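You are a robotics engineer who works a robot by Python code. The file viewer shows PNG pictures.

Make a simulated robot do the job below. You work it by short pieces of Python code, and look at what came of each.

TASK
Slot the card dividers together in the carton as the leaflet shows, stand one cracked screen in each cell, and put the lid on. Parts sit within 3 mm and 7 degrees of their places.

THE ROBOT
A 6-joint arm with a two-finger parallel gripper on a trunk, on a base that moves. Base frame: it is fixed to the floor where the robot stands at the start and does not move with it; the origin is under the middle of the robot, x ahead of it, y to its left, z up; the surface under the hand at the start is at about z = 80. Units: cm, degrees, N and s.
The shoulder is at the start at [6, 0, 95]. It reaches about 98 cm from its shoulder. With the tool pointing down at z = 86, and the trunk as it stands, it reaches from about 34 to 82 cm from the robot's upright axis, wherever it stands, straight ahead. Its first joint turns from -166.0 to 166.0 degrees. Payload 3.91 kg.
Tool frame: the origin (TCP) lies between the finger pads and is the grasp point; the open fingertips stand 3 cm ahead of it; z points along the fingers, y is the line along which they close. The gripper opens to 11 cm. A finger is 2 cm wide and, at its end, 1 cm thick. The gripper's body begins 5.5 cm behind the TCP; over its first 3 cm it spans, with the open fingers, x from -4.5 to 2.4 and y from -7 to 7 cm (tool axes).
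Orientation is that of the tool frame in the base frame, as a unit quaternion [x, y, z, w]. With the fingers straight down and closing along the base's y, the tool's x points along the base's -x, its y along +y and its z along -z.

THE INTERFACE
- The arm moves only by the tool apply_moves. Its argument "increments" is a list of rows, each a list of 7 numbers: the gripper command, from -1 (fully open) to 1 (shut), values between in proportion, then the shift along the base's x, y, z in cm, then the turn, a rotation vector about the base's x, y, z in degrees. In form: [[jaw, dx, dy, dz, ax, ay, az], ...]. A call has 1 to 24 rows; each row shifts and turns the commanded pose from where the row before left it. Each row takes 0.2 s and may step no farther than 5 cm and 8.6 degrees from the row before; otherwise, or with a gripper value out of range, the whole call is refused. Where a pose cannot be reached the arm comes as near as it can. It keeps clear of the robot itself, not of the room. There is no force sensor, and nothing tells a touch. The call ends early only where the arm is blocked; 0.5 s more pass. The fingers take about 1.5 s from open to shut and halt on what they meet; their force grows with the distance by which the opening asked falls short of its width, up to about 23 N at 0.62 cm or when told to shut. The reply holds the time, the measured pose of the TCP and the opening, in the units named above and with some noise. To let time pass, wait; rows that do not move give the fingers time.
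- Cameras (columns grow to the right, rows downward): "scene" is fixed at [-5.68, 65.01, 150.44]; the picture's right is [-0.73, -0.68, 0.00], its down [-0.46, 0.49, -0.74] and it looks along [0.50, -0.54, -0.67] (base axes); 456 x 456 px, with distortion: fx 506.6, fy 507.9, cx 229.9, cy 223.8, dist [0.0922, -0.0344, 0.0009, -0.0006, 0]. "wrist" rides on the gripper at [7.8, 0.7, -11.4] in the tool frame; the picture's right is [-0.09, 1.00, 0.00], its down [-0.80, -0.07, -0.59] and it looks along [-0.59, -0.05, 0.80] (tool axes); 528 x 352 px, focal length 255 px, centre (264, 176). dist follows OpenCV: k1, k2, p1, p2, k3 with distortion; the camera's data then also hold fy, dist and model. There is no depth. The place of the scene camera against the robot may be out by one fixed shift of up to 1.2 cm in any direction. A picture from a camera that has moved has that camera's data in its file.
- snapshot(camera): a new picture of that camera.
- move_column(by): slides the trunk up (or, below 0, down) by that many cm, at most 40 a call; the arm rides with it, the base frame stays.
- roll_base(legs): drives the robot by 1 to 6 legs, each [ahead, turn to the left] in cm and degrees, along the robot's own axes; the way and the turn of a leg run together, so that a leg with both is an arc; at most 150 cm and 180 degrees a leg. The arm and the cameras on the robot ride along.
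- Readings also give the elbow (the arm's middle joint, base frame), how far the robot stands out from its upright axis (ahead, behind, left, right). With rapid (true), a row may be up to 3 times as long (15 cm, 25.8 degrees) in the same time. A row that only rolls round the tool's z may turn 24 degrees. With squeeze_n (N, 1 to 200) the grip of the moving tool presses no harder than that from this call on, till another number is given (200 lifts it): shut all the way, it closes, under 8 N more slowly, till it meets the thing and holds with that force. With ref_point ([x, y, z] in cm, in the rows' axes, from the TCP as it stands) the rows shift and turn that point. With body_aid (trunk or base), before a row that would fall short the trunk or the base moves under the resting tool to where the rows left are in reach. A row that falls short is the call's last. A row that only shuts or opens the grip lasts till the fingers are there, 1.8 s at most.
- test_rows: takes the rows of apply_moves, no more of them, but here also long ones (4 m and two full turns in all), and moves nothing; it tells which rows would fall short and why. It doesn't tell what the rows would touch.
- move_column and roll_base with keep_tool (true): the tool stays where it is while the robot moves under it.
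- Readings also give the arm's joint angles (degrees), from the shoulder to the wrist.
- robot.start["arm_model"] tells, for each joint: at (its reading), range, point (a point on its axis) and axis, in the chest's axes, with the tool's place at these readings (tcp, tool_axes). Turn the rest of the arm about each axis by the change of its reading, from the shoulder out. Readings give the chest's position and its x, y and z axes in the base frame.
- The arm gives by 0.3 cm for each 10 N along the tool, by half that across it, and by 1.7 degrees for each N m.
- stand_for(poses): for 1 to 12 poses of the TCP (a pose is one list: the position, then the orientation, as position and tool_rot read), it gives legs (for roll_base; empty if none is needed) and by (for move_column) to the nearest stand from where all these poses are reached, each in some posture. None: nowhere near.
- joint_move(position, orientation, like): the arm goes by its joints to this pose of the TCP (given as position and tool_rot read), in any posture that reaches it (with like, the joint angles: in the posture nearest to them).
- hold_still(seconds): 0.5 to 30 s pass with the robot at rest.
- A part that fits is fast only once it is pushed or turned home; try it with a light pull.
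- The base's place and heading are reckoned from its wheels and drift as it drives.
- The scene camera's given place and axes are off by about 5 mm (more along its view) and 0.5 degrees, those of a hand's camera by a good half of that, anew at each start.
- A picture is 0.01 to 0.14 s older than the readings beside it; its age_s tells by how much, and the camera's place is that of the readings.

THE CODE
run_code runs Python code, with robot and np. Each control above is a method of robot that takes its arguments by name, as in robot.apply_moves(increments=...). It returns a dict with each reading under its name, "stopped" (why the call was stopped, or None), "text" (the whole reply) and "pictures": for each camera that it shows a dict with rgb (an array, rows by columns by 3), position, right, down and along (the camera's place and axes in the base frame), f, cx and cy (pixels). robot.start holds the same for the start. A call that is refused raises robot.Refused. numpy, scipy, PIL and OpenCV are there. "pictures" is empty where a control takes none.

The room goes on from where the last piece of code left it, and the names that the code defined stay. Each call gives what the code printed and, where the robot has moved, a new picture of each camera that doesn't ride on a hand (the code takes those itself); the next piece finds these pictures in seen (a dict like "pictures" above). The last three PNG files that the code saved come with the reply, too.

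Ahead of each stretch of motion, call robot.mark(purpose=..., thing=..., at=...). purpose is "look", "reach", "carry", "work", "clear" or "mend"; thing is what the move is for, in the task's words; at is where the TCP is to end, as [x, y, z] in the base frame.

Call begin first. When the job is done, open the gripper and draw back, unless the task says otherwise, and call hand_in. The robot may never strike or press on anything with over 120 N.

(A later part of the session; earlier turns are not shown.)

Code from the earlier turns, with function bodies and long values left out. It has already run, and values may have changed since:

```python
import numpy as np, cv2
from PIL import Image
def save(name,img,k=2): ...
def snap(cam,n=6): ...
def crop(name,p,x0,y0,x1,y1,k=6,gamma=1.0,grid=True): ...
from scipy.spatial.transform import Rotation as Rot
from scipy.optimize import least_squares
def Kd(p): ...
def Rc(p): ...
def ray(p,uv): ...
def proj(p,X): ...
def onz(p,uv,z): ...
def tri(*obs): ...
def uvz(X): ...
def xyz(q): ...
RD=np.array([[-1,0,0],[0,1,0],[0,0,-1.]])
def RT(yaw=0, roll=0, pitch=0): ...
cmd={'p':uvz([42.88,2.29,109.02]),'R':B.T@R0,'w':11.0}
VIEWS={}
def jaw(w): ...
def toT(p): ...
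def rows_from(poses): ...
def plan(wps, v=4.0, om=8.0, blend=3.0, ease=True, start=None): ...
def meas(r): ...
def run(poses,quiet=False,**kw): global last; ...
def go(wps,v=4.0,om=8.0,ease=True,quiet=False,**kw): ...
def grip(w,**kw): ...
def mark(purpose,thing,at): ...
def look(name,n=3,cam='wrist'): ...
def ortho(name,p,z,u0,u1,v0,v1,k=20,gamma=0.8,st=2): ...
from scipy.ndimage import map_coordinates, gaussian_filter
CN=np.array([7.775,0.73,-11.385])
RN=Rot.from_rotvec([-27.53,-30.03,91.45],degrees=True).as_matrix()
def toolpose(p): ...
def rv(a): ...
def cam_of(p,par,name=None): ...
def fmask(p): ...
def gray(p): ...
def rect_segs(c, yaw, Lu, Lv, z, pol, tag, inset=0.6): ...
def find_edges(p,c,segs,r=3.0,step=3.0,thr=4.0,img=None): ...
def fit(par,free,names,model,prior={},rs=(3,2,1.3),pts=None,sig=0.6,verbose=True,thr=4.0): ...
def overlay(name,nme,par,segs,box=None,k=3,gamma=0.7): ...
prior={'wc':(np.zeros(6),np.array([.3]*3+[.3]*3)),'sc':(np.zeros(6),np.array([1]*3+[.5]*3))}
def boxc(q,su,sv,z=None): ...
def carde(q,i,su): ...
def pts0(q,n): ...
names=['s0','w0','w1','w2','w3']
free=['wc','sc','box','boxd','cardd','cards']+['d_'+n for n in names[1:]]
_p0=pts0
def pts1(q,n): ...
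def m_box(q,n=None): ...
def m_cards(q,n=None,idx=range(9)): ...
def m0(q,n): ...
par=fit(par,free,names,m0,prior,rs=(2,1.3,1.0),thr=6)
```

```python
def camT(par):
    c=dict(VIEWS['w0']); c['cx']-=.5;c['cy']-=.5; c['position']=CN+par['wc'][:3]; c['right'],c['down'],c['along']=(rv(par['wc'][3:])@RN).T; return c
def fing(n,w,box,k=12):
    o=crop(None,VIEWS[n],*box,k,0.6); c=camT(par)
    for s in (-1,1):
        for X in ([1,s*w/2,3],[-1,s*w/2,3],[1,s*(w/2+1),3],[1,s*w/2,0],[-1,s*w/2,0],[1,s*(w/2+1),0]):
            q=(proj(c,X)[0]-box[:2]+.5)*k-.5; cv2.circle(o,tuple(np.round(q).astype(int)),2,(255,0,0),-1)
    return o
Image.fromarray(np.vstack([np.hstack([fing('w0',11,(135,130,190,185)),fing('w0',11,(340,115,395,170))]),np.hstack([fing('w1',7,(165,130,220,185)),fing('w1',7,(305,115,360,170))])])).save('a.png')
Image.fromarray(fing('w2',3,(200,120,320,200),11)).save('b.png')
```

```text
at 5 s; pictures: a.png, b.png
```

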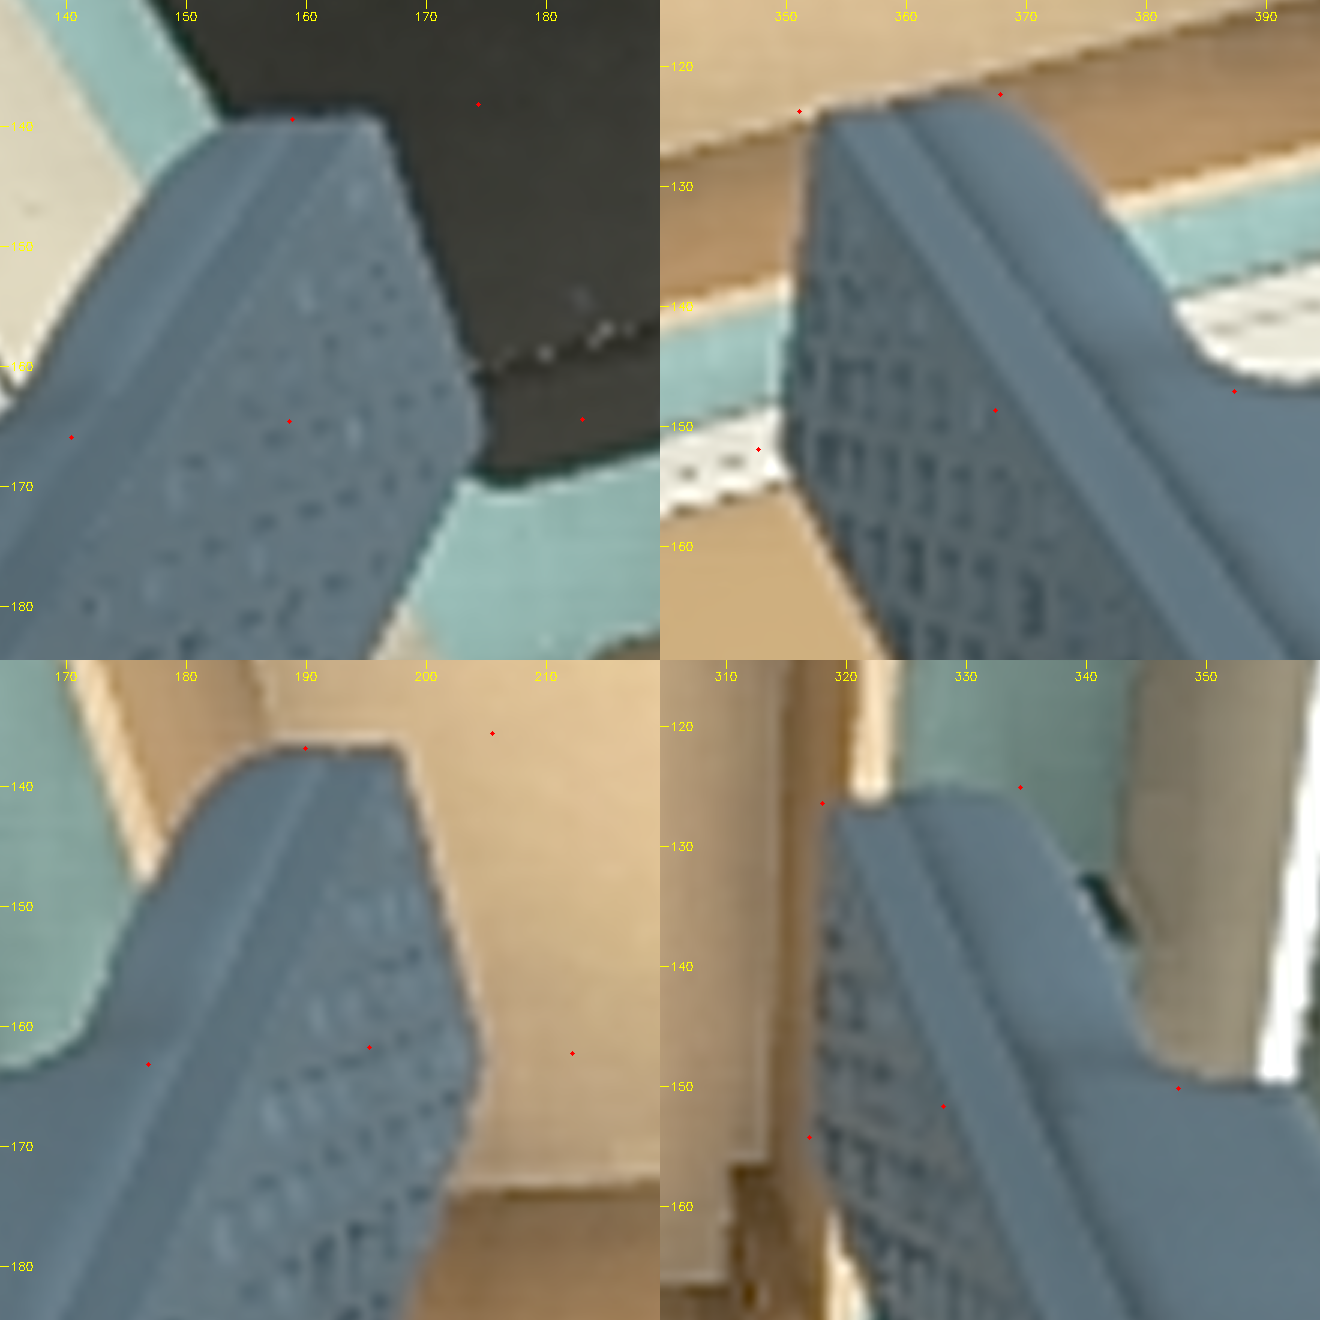

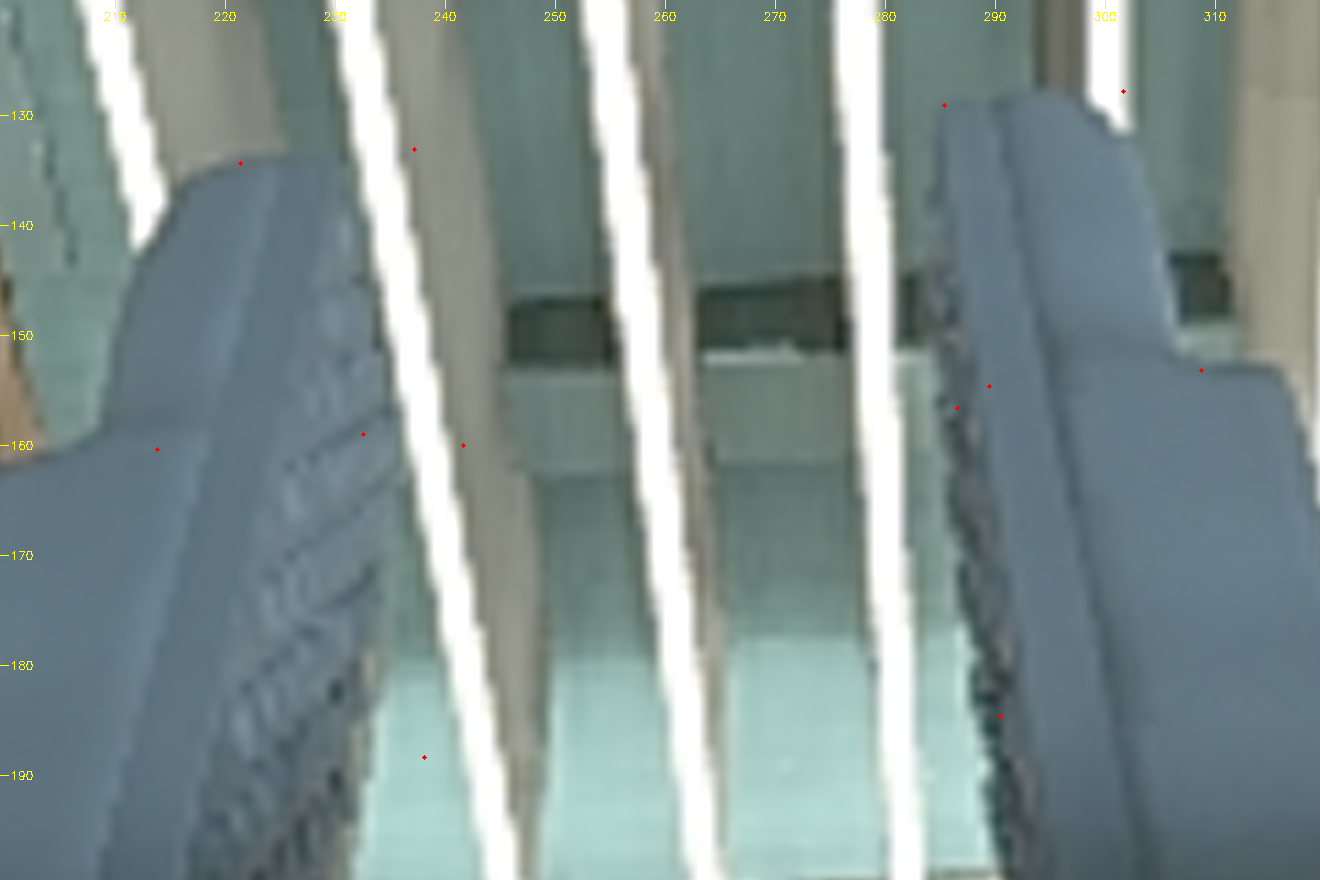

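```python
fp=[(11.0,-1,1,(166.5,139.0)),(11.0,-1,-1,(175.2,166.5)),(11.0,1,1,(352.5,123.7)),(11.0,1,-1,(349.5,152.5)),
(7.0,-1,1,(197.8,136.5)),(7.0,-1,-1,(205,164)),(7.0,1,1,(318.3,126.8)),(7.0,1,-1,(317.2,155.5)),
(3.0,-1,1,(229.8,133.5)),(3.0,1,1,(285.2,128.9)),(1.1,-1,1,(245.5,132.5)),(1.1,1,1,(269.7,130.6))]
def fr(x):
    q=dict(par); q['wc']=np.r_[x[:3],par['wc'][3:]]; c=camT(q)
    return np.concatenate([proj(c,[sx*x[3],s*(w/2+x[4]),3])[0]-uv for w,s,sx,uv in fp])
s=least_squares(fr,[0,0,0,1,0]); print(s.x,np.round(s.fun,1))
```

```text
[0.133 0.236 0.353 1.014 0.183] [-0.6 -0.   0.3 -0.4  0.1  0.1 -0.6  0.5 -0.  -0.1  0.1 -0.1  0.4 -0.3  0.3 -0.2  0.2  0.3  0.1  0.4 -0.  -0.  -0.2 -0.1]
at 5 s; pictures: none, as the robot has not moved
```

```python
prior['wc']=(np.r_[s.x[:3],0,0,0],np.array([.02,.01,.04,.3,.3,.3]))
d=s.x[:3]-par['wc'][:3]; par['wc'][:3]=s.x[:3]; dw=RD@d
par['sc'][:3]+=dw; par['box'][[0,1,3]]+=dw; par['cards'][:,:2]+=dw[:2]; par['cardd'][2]+=dw[2]
par=fit(par,free,names,m0,prior,rs=(1.3,1.0),thr=6)
for k in free[:6]: print(k,par[k].T)
C=lambda n: cam_of(VIEWS[n],par,n)
zt=par['cardd'][2]
a=ortho(None,C('w2'),zt,37,58,32,41,45,0.6,1); b=ortho(None,C('w3'),zt,37,58,32,41,45,0.6,1); c=ortho(None,C('s0'),zt,37,58,32,41,45,0.6,1)
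Image.fromarray(np.hstack([a,b,c])).save('a.png')
zb=par['box'][3]
Image.fromarray(np.vstack([np.hstack([ortho(None,C(n),zb,u0,u0+4,v0,v0+4,70,0.7,1) for n,u0,v0 in row]) for row in [[('w1',53,11.5),('w2',53,11.5),('w0',53,11.5),('w0',53,-3.5),('s0',53,-3.5)],[('w1',37.5,11.5),('w2',37.5,11.5),('w1',37.5,-3.5),('w0',37.5,-3.5),('s0',37.5,-3.5)]]])).save('b.png')
```

```text
{'s0': (729, 0.15), 'w0': (526, 0.08), 'w1': (1110, 0.07), 'w2': (954, 0.13), 'w3': (794, 0.08)}
wc [ 0.135  0.235  0.353 -0.075  0.205  0.087]
sc [0.461 0.526 0.084 0.056 0.262 0.103]
box [47.36   5.88  -0.253 85.472]
boxd [18.224 17.412  0.323]
cardd [17.479  0.352 86.682]
cards [[47.405 47.411 47.413 47.432 47.454 47.448 47.458 47.459 47.472]
 [18.17  20.214 22.258 24.302 26.345 28.392 30.436 32.48  34.524]
 [-0.245 -0.224 -0.218 -0.213 -0.235 -0.223 -0.206 -0.208 -0.209]]
at 5 s; pictures: a.png, b.png
```

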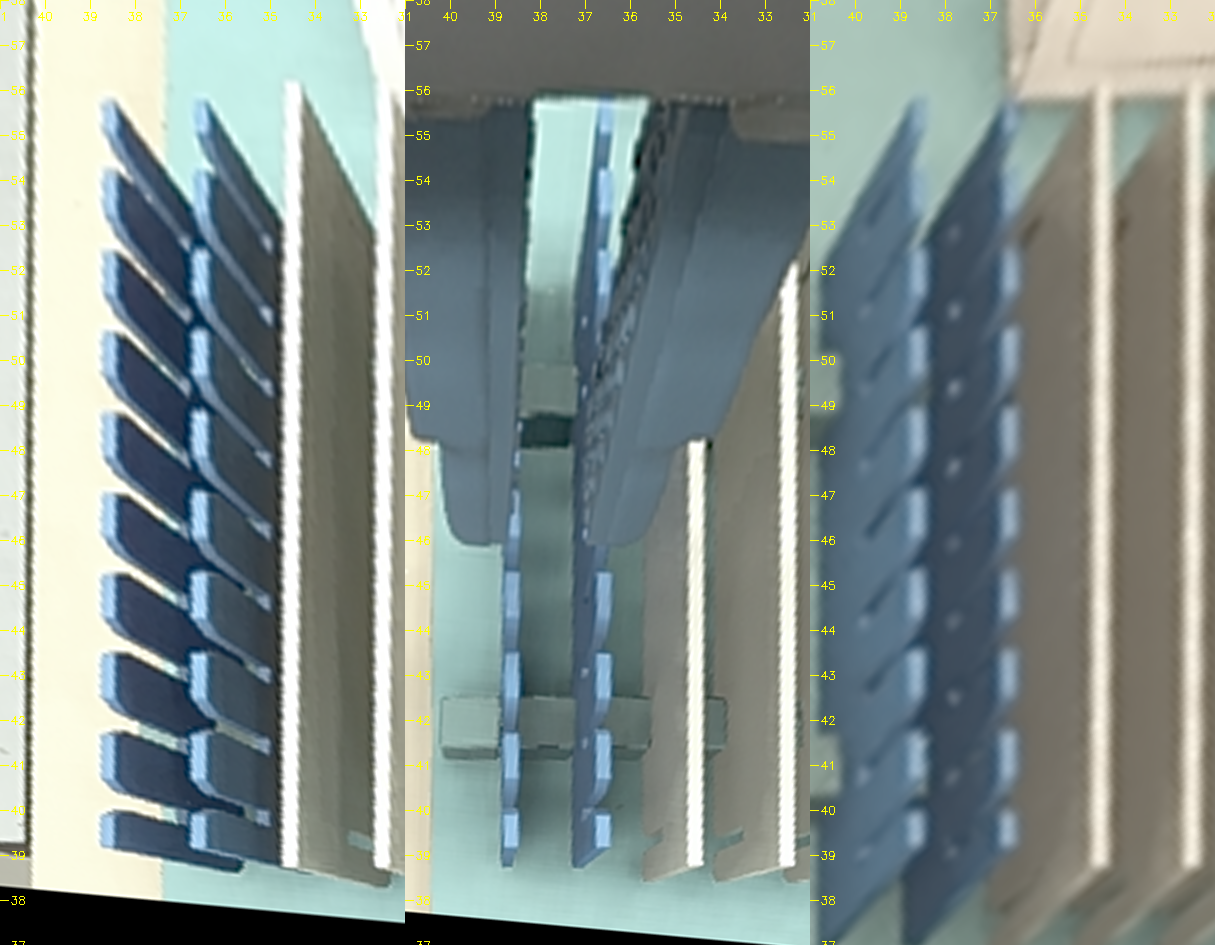

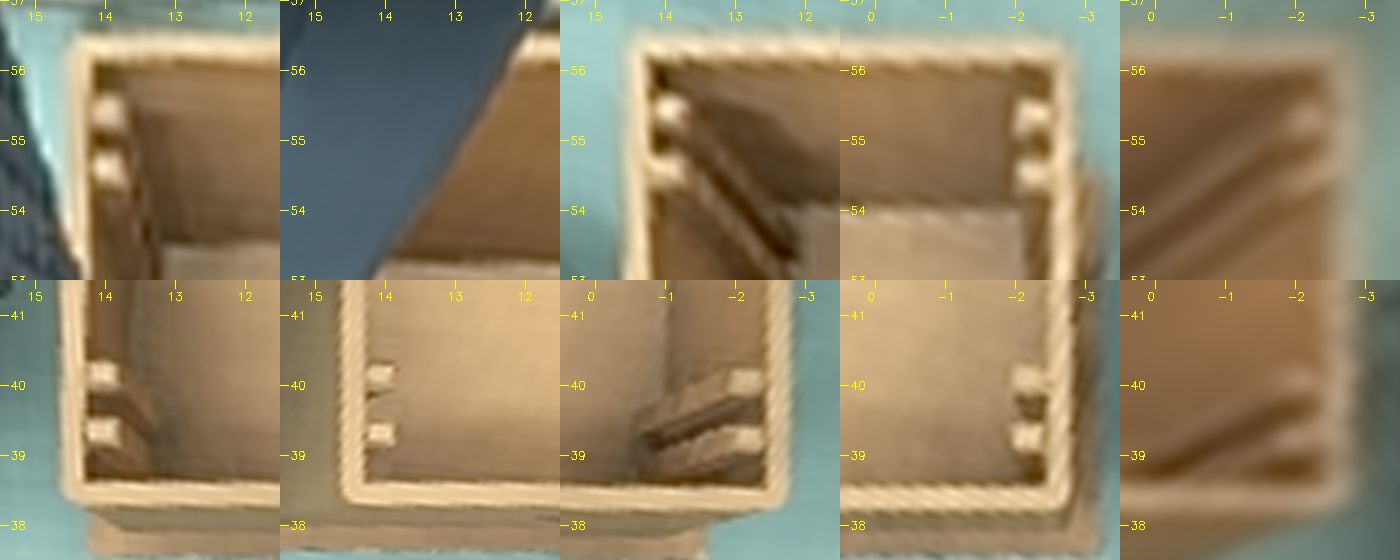

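```python
def boxT(q,a): 
    b=q['box']; return np.array([b[0],b[1],0])+rv([0,0,b[2]])@np.array(a,float)
def m_ribs(q,n=None):
    r=q['ribs']; s=[]; Li=q['boxd'][1]/2-q['boxd'][2]
    for su in(-1,1):
        for sv in(-1,1):
            for k in(-1,1):
                c=boxT(q,[su*r[0]+k*r[1],sv*(Li-r[3]/2),0]); s+=[x for x in rect_segs(c,q['box'][2],r[2],r[3],r[4],1,'rib',0.08) if x[0][3:] in('near','far')]
    return s
def m_floor(q,n):
    Lu=q['boxd'][0]/2-q['boxd'][2]; Lv=q['boxd'][1]/2-q['boxd'][2]; z=q['floor'][0]; s=[]
    s.append(('ffar',boxT(q,[Lu,-6,z]),boxT(q,[Lu,6,z]),np.array([-1,0,0])))
    if n in('w1','w2','s0'): s.append(('fr',boxT(q,[-6,-Lv,z]),boxT(q,[6,-Lv,z]),np.array([0,1,0])))
    if n in('w1','w0'): s.append(('fl',boxT(q,[-6,Lv,z]),boxT(q,[6,Lv,z]),np.array([0,-1,0])))
    return s
def comb_segs(c,R,d,tag='comb'):
    # c centre of the top edge, R axes (along, across, up); d: length, pitch, flat width, thickness
    s=[]
    for k in range(-5,5):
        a=k*d[1]+(d[1]-d[2])/2; b=a+d[2]
        if k==-5: a=-d[0]/2
        if k==4: b=d[0]/2
        for sv in(-1,1): s.append((tag+'side',c+R@[a+.1,sv*d[3]/2,0],c+R@[b-.1,sv*d[3]/2,0],R@[0,-sv,0]))
        s.append((tag+'a%d'%k,c+R@[a,-.08,0],c+R@[a,.08,0],R@[1,0,0])); s.append((tag+'b%d'%k,c+R@[b,-.08,0],c+R@[b,.08,0],R@[-1,0,0]))
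    return s
def m_combs(q,n):
    s=[]
    for c in q['combs']: s+=comb_segs(np.array([c[0],c[1],q['combz'][0]]),rv([0,0,c[2]]),q['combd'])
    return s
par.update(ribs=[7.65,0.41,0.3,0.38,85.25],floor=[81.5],combs=[[47.48,36.57,-.22],[47.48,38.61,-.22]],combd=[16.6,1.8,1.0,0.32],combz=[86.68])
par={k:np.array(v,float) for k,v in par.items()}
prior['ribs']=(par['ribs'].copy(),np.array([1,1,1,.01,1])); prior['combs']=(par['combs'].copy(),np.array([[1,1,.2]]*2))
par=fit(par,['ribs'],['w0','w1','w2'],m_ribs,prior,rs=(1.3,1),thr=5); print(par['ribs'],fit.sd['ribs'])
par=fit(par,['floor'],['w0','w1','w2','s0'],m_floor,prior,rs=(3,1.5),thr=3); print(par['floor'])
for n in ['w2','w3','s0']:
    VIEWS[n+'b']=dict(VIEWS[n]); gray(VIEWS[n+'b']); rgb=VIEWS[n]['rgb']; VIEWS[n+'b']['g']=np.clip(2*rgb[...,2]-1.5*rgb[...,0],0,255)
    if 'd_'+n in par: par['d_'+n+'b']=par['d_'+n]
par=fit(par,['combs','combd','combz'],['w2b','w3b','s0b'],m_combs,prior,rs=(1.5,1),thr=8); print(par['combs'],par['combd'],par['combz'])
overlay('a.png','w2',par,m_combs(par,0),(370,0,490,210),6);overlay('b.png','w3',par,m_combs(par,0),(200,10,300,160),8)
print('rail top',tri((C('w3'),(284.8,67)),(C('s0'),(108.5,380.3))),tri((C('w3'),(286,84.3)),(C('s0'),(108.2,380.2))))
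crop('c.png',VIEWS['s0'],50,330,160,400,12,0.7)
```

```text
{'w0': (12, 0.15), 'w1': (12, 0.28), 'w2': (8, 0.35)}
[ 7.668  0.401  0.371  0.38  85.365] [0.013 0.013 0.026 0.01  0.035]
{'w0': (43, 0.19), 'w1': (66, 0.14), 'w2': (65, 0.11), 's0': (32, 0.09)}
[81.585]
{'w2b': (125, 0.17), 'w3b': (66, 0.17), 's0b': (80, 0.2)}
[[47.468 36.574 -0.177]
 [47.466 38.594 -0.299]] [16.583  1.792  1.019  0.326] [86.649]
rail top (array([42.548, 40.612, 83.584]), [array([3.9, 5.5]), array([3.6, 0.2])]) (array([43.788, 40.413, 82.309]), [array([-0.2, -0.4]), array([-0.3, -0.1])])
at 5 s; pictures: a.png, b.png, c.png
```

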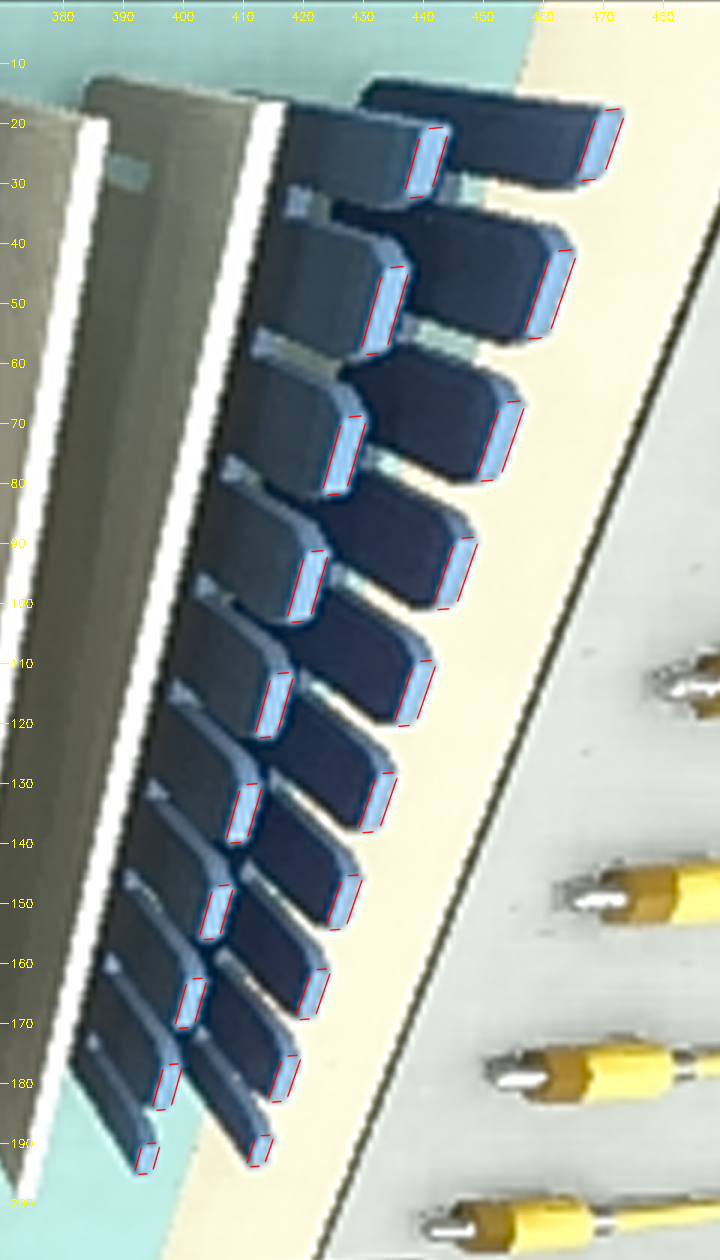

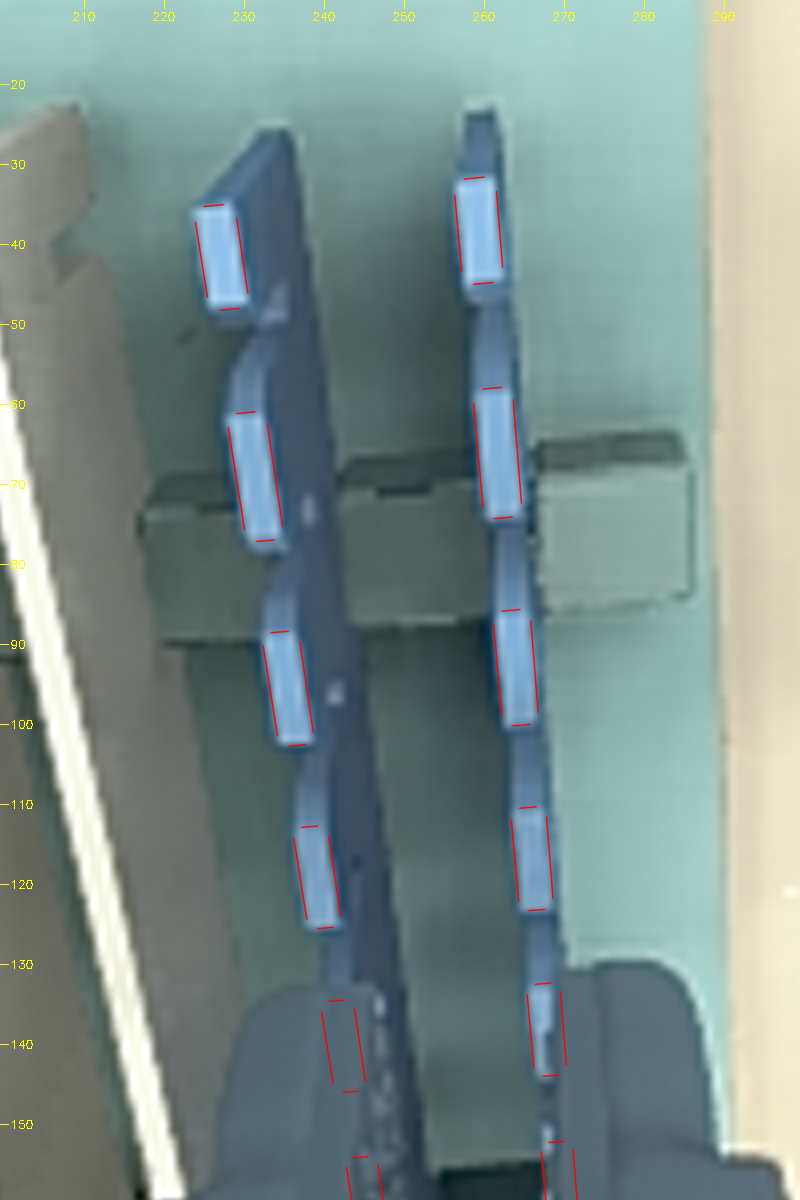

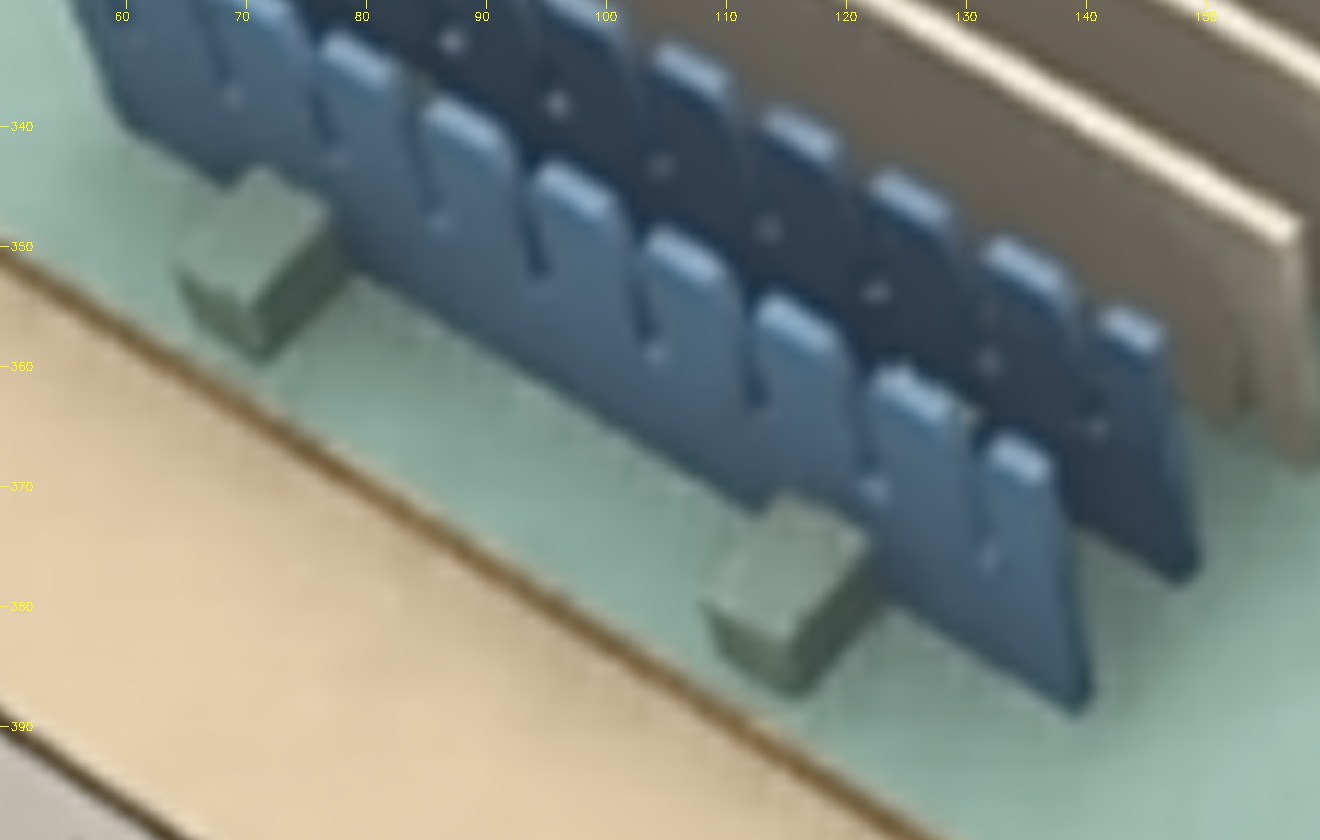

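```python
def onv(p,uv,v):
    o,d=ray(p,uv); return o+d*(v-o[1])/d[1]
def onu(p,uv,u):
    o,d=ray(p,uv); return o+d*(u-o[0])/d[0]
s0=C('s0')
print('comb bottom',[onv(s0,a,38.594+.15) for a in [(90,358.5),(100,364.8),(130,384),(65,343)]], onu(C('w3'),(259.5,23),39.17))
print('comb slot bottom',[onv(s0,a,38.594) for a in [(104.3,359),(122.3,370.3),(86.2,347.9)]])
print('rail',onv(s0,(115,381.7),40.41),onv(s0,(115.8,387.7),40.41),onv(s0,(70,353.7),40.41),onv(s0,(71.3,359.7),40.41),onv(s0,(64,350.8),40.41))
print('rail right end',onz(C('w1'),(338,64),82.35),onz(C('w1'),(337.5,76.5),82.35),onz(C('w0'),(430,77),82.35),onz(C('w0'),(429.5,86),82.35))
print('flange',tri((C('w1'),(152,34.3)),(s0,(280,228.7))),tri((C('w1'),(325.5,17.7)),(s0,(232,287))),tri((C('w2'),(167,24)),(s0,(232,287))))
print('cracks',tri((C('w1'),(56,68)),(s0,(294.5,187.5)),(C('w0'),(204,57.3))))
print('leaflet',tri((C('w0'),(281,166)),(s0,(198,178))))
crop('a.png',VIEWS['w1'],0,35,180,240,6,0.45)
```

```text
comb bottom [array([49.15 , 38.744, 81.385]), array([47.108, 38.744, 81.329]), array([41.198, 38.744, 81.107]), array([54.43 , 38.744, 81.473])] [39.17  38.605 81.607]
comb slot bottom [array([45.887, 38.594, 83.685]), array([42.402, 38.594, 83.573]), array([49.518, 38.594, 83.737])]
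rail [42.25  40.41  83.239] [42.429 40.41  81.439] [51.173 40.41  83.26 ] [51.389 40.41  81.476] [52.498 40.41  82.989]
rail right end [42.35  16.458 82.35 ] [43.677 16.511 82.35 ] [51.405 16.585 82.35 ] [52.742 16.632 82.35 ]
flange (array([37.86 , -3.236, 81.229]), [array([0.1, 0.1]), array([ 0., -0.])]) (array([37.94 , 15.026, 81.515]), [array([-0.1, -0.2]), array([-0.1, -0. ])]) (array([37.895, 15.071, 81.579]), [array([-0., -0.]), array([-0.,  0.])])
cracks (array([ 39.675, -12.798,  84.509]), [array([0. , 0.4]), array([0.2, 0.1]), array([0.2, 0. ])])
leaflet (array([60.783, -7.653, 81.771]), [array([0. , 0.1]), array([0.1, 0.1])])
at 5 s; pictures: a.png
```

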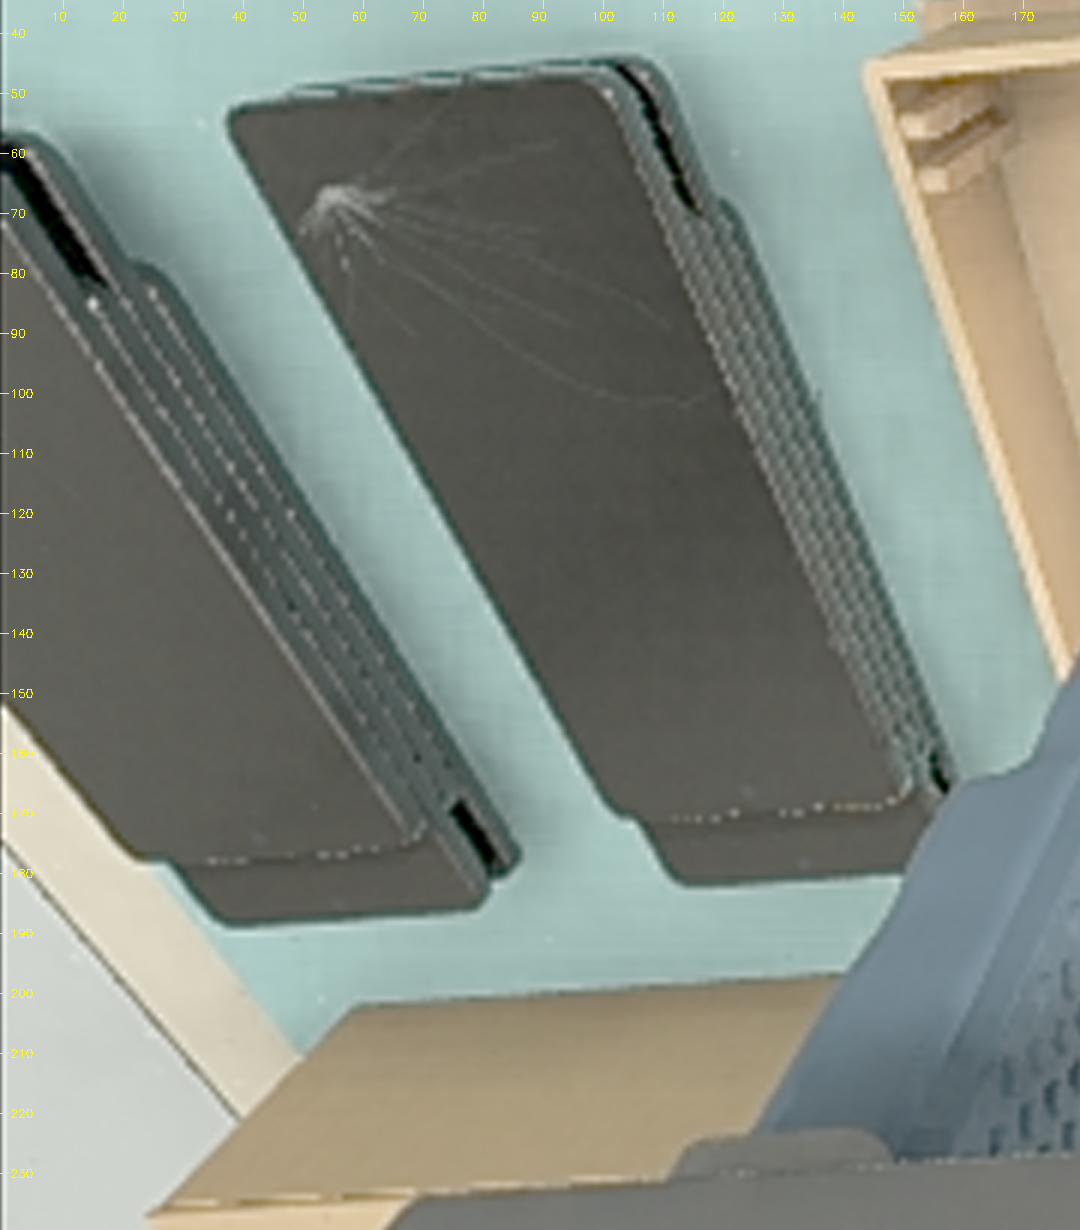

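```python
def m_cb(q,n):
    c=q['combs'][1]; R=rv([0,0,c[2]]); o=np.array([c[0],c[1],q['cb'][0]])
    return [('b',o+R@[a,.15,0],o+R@[b,.15,0],np.array([0,0,-1.])) for a,b in[(-8,-5.8),(-3,3),(5.8,8)]]
par['cb']=np.array([81.4]); par=fit(par,['cb'],['s0'],m_cb,prior,rs=(2,1.3)); print('comb bottom',par['cb'])
Y0=-0.23
mark('reach','blue comb divider',[45.67,38.6,88.8])
go([([45.67,38.6,90.6],RT(Y0),1.1,2.0),([45.67,38.6,88.8],None,None,1.2)])
p=look('g1'); par['d_g1']=np.zeros(6)
par=fit(par,['d_g1'],['g1'],lambda q,n:m_cards(q,idx=range(3,9)),prior,rs=(2,1.2),thr=6)
P,R=C('g1')['tool']; print(P-cmd['p'],Rot.from_matrix(R@cmd['R'].T).as_rotvec(degrees=True))
overlay('a.png','g1',par,m_combs(par,0),(150,0,380,230),5)
```

```text
{'s0': (18, 0.06)}
comb bottom [81.281]
t 6.7 at [45.658 38.612 88.82 ] err [-0.012  0.012  0.02 ] rot err [-0.239 -0.091  0.038] w 1.13 J [-56.1, 31.0, 0.0, 93.9, -0.2, 55.3, 45.2]
{'g1': (394, 0.18)}
[ 0.063 -0.034  0.068] [-0.252 -0.048  0.081]
at 7 s; pictures: scene, a.png
```

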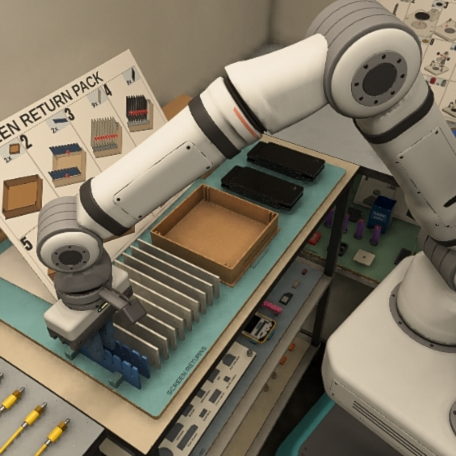

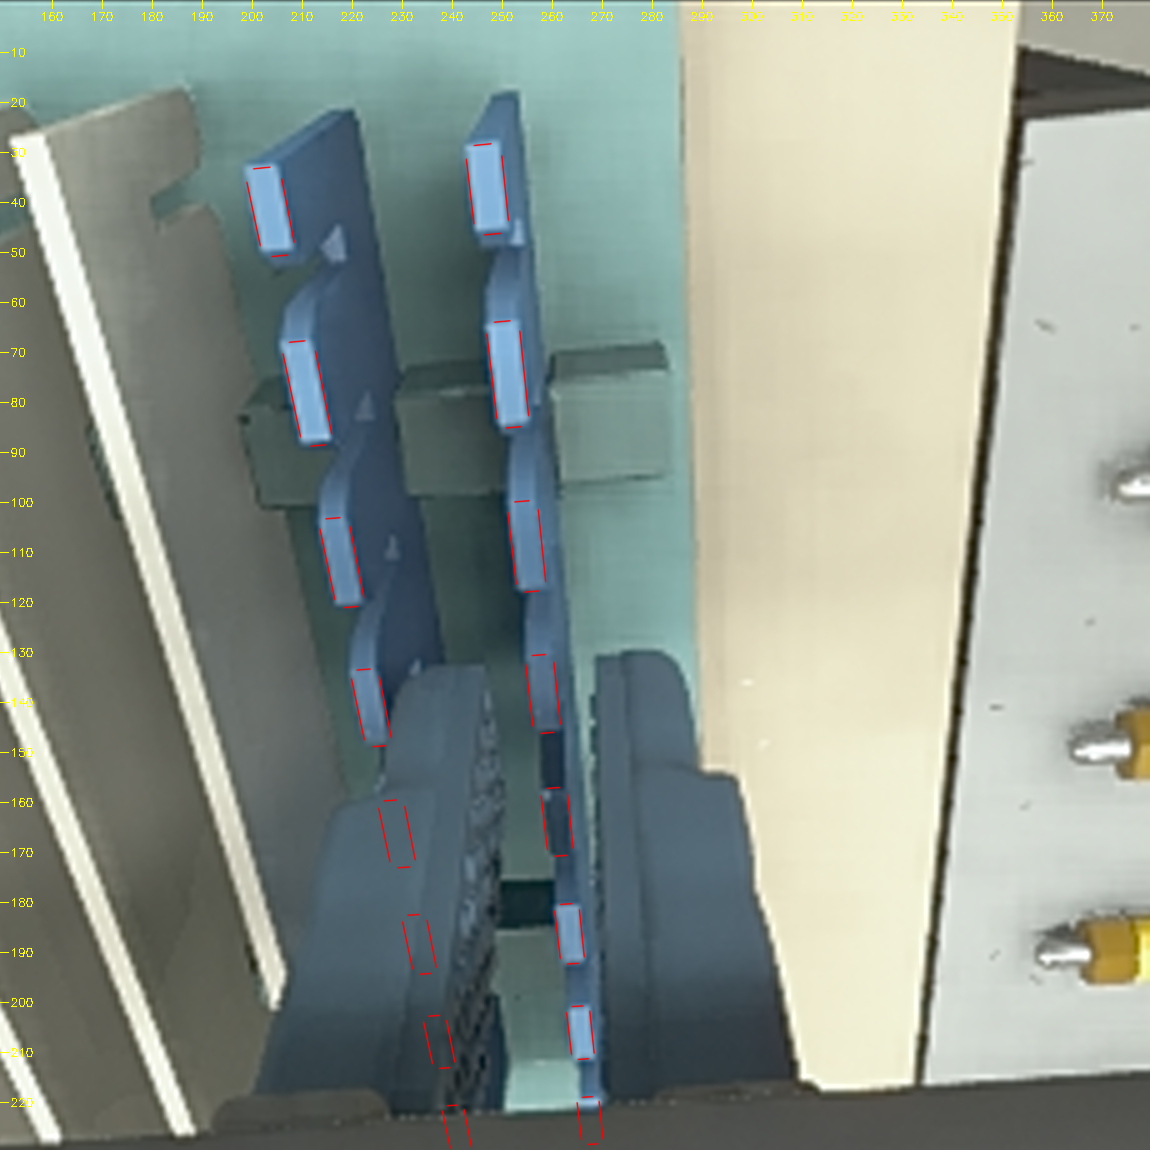

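```python
grip(0.0)
p=look('g1c'); 
mark('carry','blue comb divider',[55.03,4.13,89.15])
go([([45.67,38.6,91],None,None,1.5),([45.67,38.6,96],None,None,3),([53,12,96.5],RT(Y0+80)),([55.03,4.13,95.2],RT(Y0+90)),([55.03,4.13,93.8],None,None,1.5)])
p=look('h1'); look('h1s',3,'scene'); crop('a.png',p,100,0,420,230,4.2,0.7)
```

```text
t 7.2 at [45.67 38.62 88.78] err [-0.    0.02 -0.02] rot err [-0.239 -0.091  0.038] w 0.23 J [-56.1, 31.0, 0.0, 93.9, -0.2, 55.3, 45.2]
t 11.3 at [54.97   4.114 93.85 ] err [-0.06  -0.016  0.05 ] rot err [-0.016 -0.161  0.003] w 0.21 J [-17.2, 18.7, 0.0, 104.9, -0.1, 56.2, -83.7]
at 11 s; pictures: scene, a.png
```

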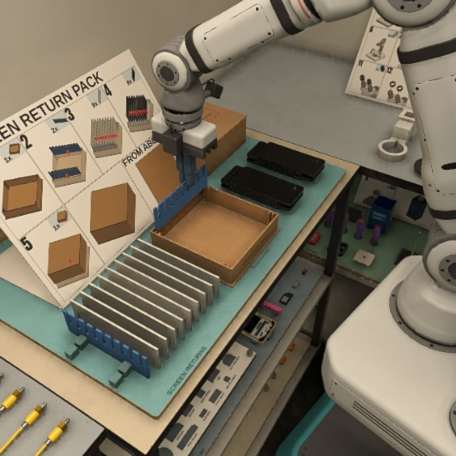

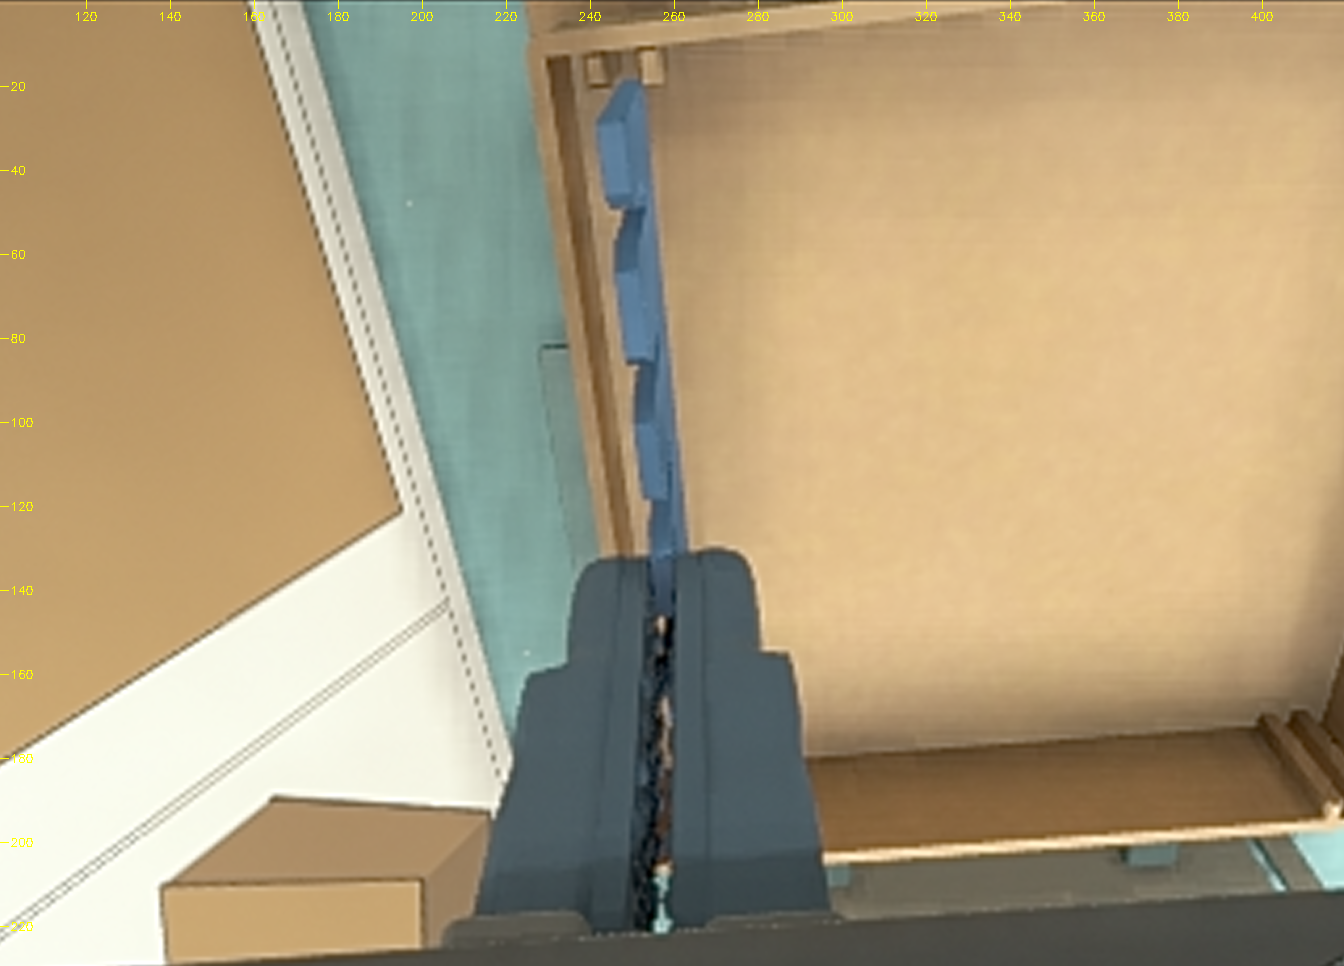

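```python
par['d_h1']=np.zeros(6)
def m_all(q,n):
    if n=='h1': return m_box(q)+m_ribs(q)
    if n=='g1': return m_cards(q,idx=range(3,9))
    return m0(q,n)
Image.fromarray(np.vstack([overlay(None,'h1',par,m_box(par)+m_ribs(par),(190,0,330,70),9)])).save('a.png')
par=fit(par,['d_h1'],['h1'],m_all,{'d_h1':(np.zeros(6),np.array([.3]*3+[.3]*3))},rs=(3,2,1.2),thr=3)
print('h1 delta',par['d_h1'])
P,R=C('h1')['tool']; print(P-cmd['p'],Rot.from_matrix(R@cmd['R'].T).as_rotvec(degrees=True))
overlay('b.png','h1',par,m_box(par)+m_ribs(par),(190,0,528,230),4)
Image.fromarray(np.hstack([crop(None,VIEWS[n],225,5,285,150,7,0.7) for n in('g1','g1c','h1')])).save('c.png')
```

```text
{'h1': (110, 0.09)}
h1 delta [-0.125  0.034  0.001  0.039  0.037 -0.103]
[-0.202 -0.015  0.022] [ 0.05  -0.134 -0.081]
at 11 s; pictures: a.png, b.png, c.png
```

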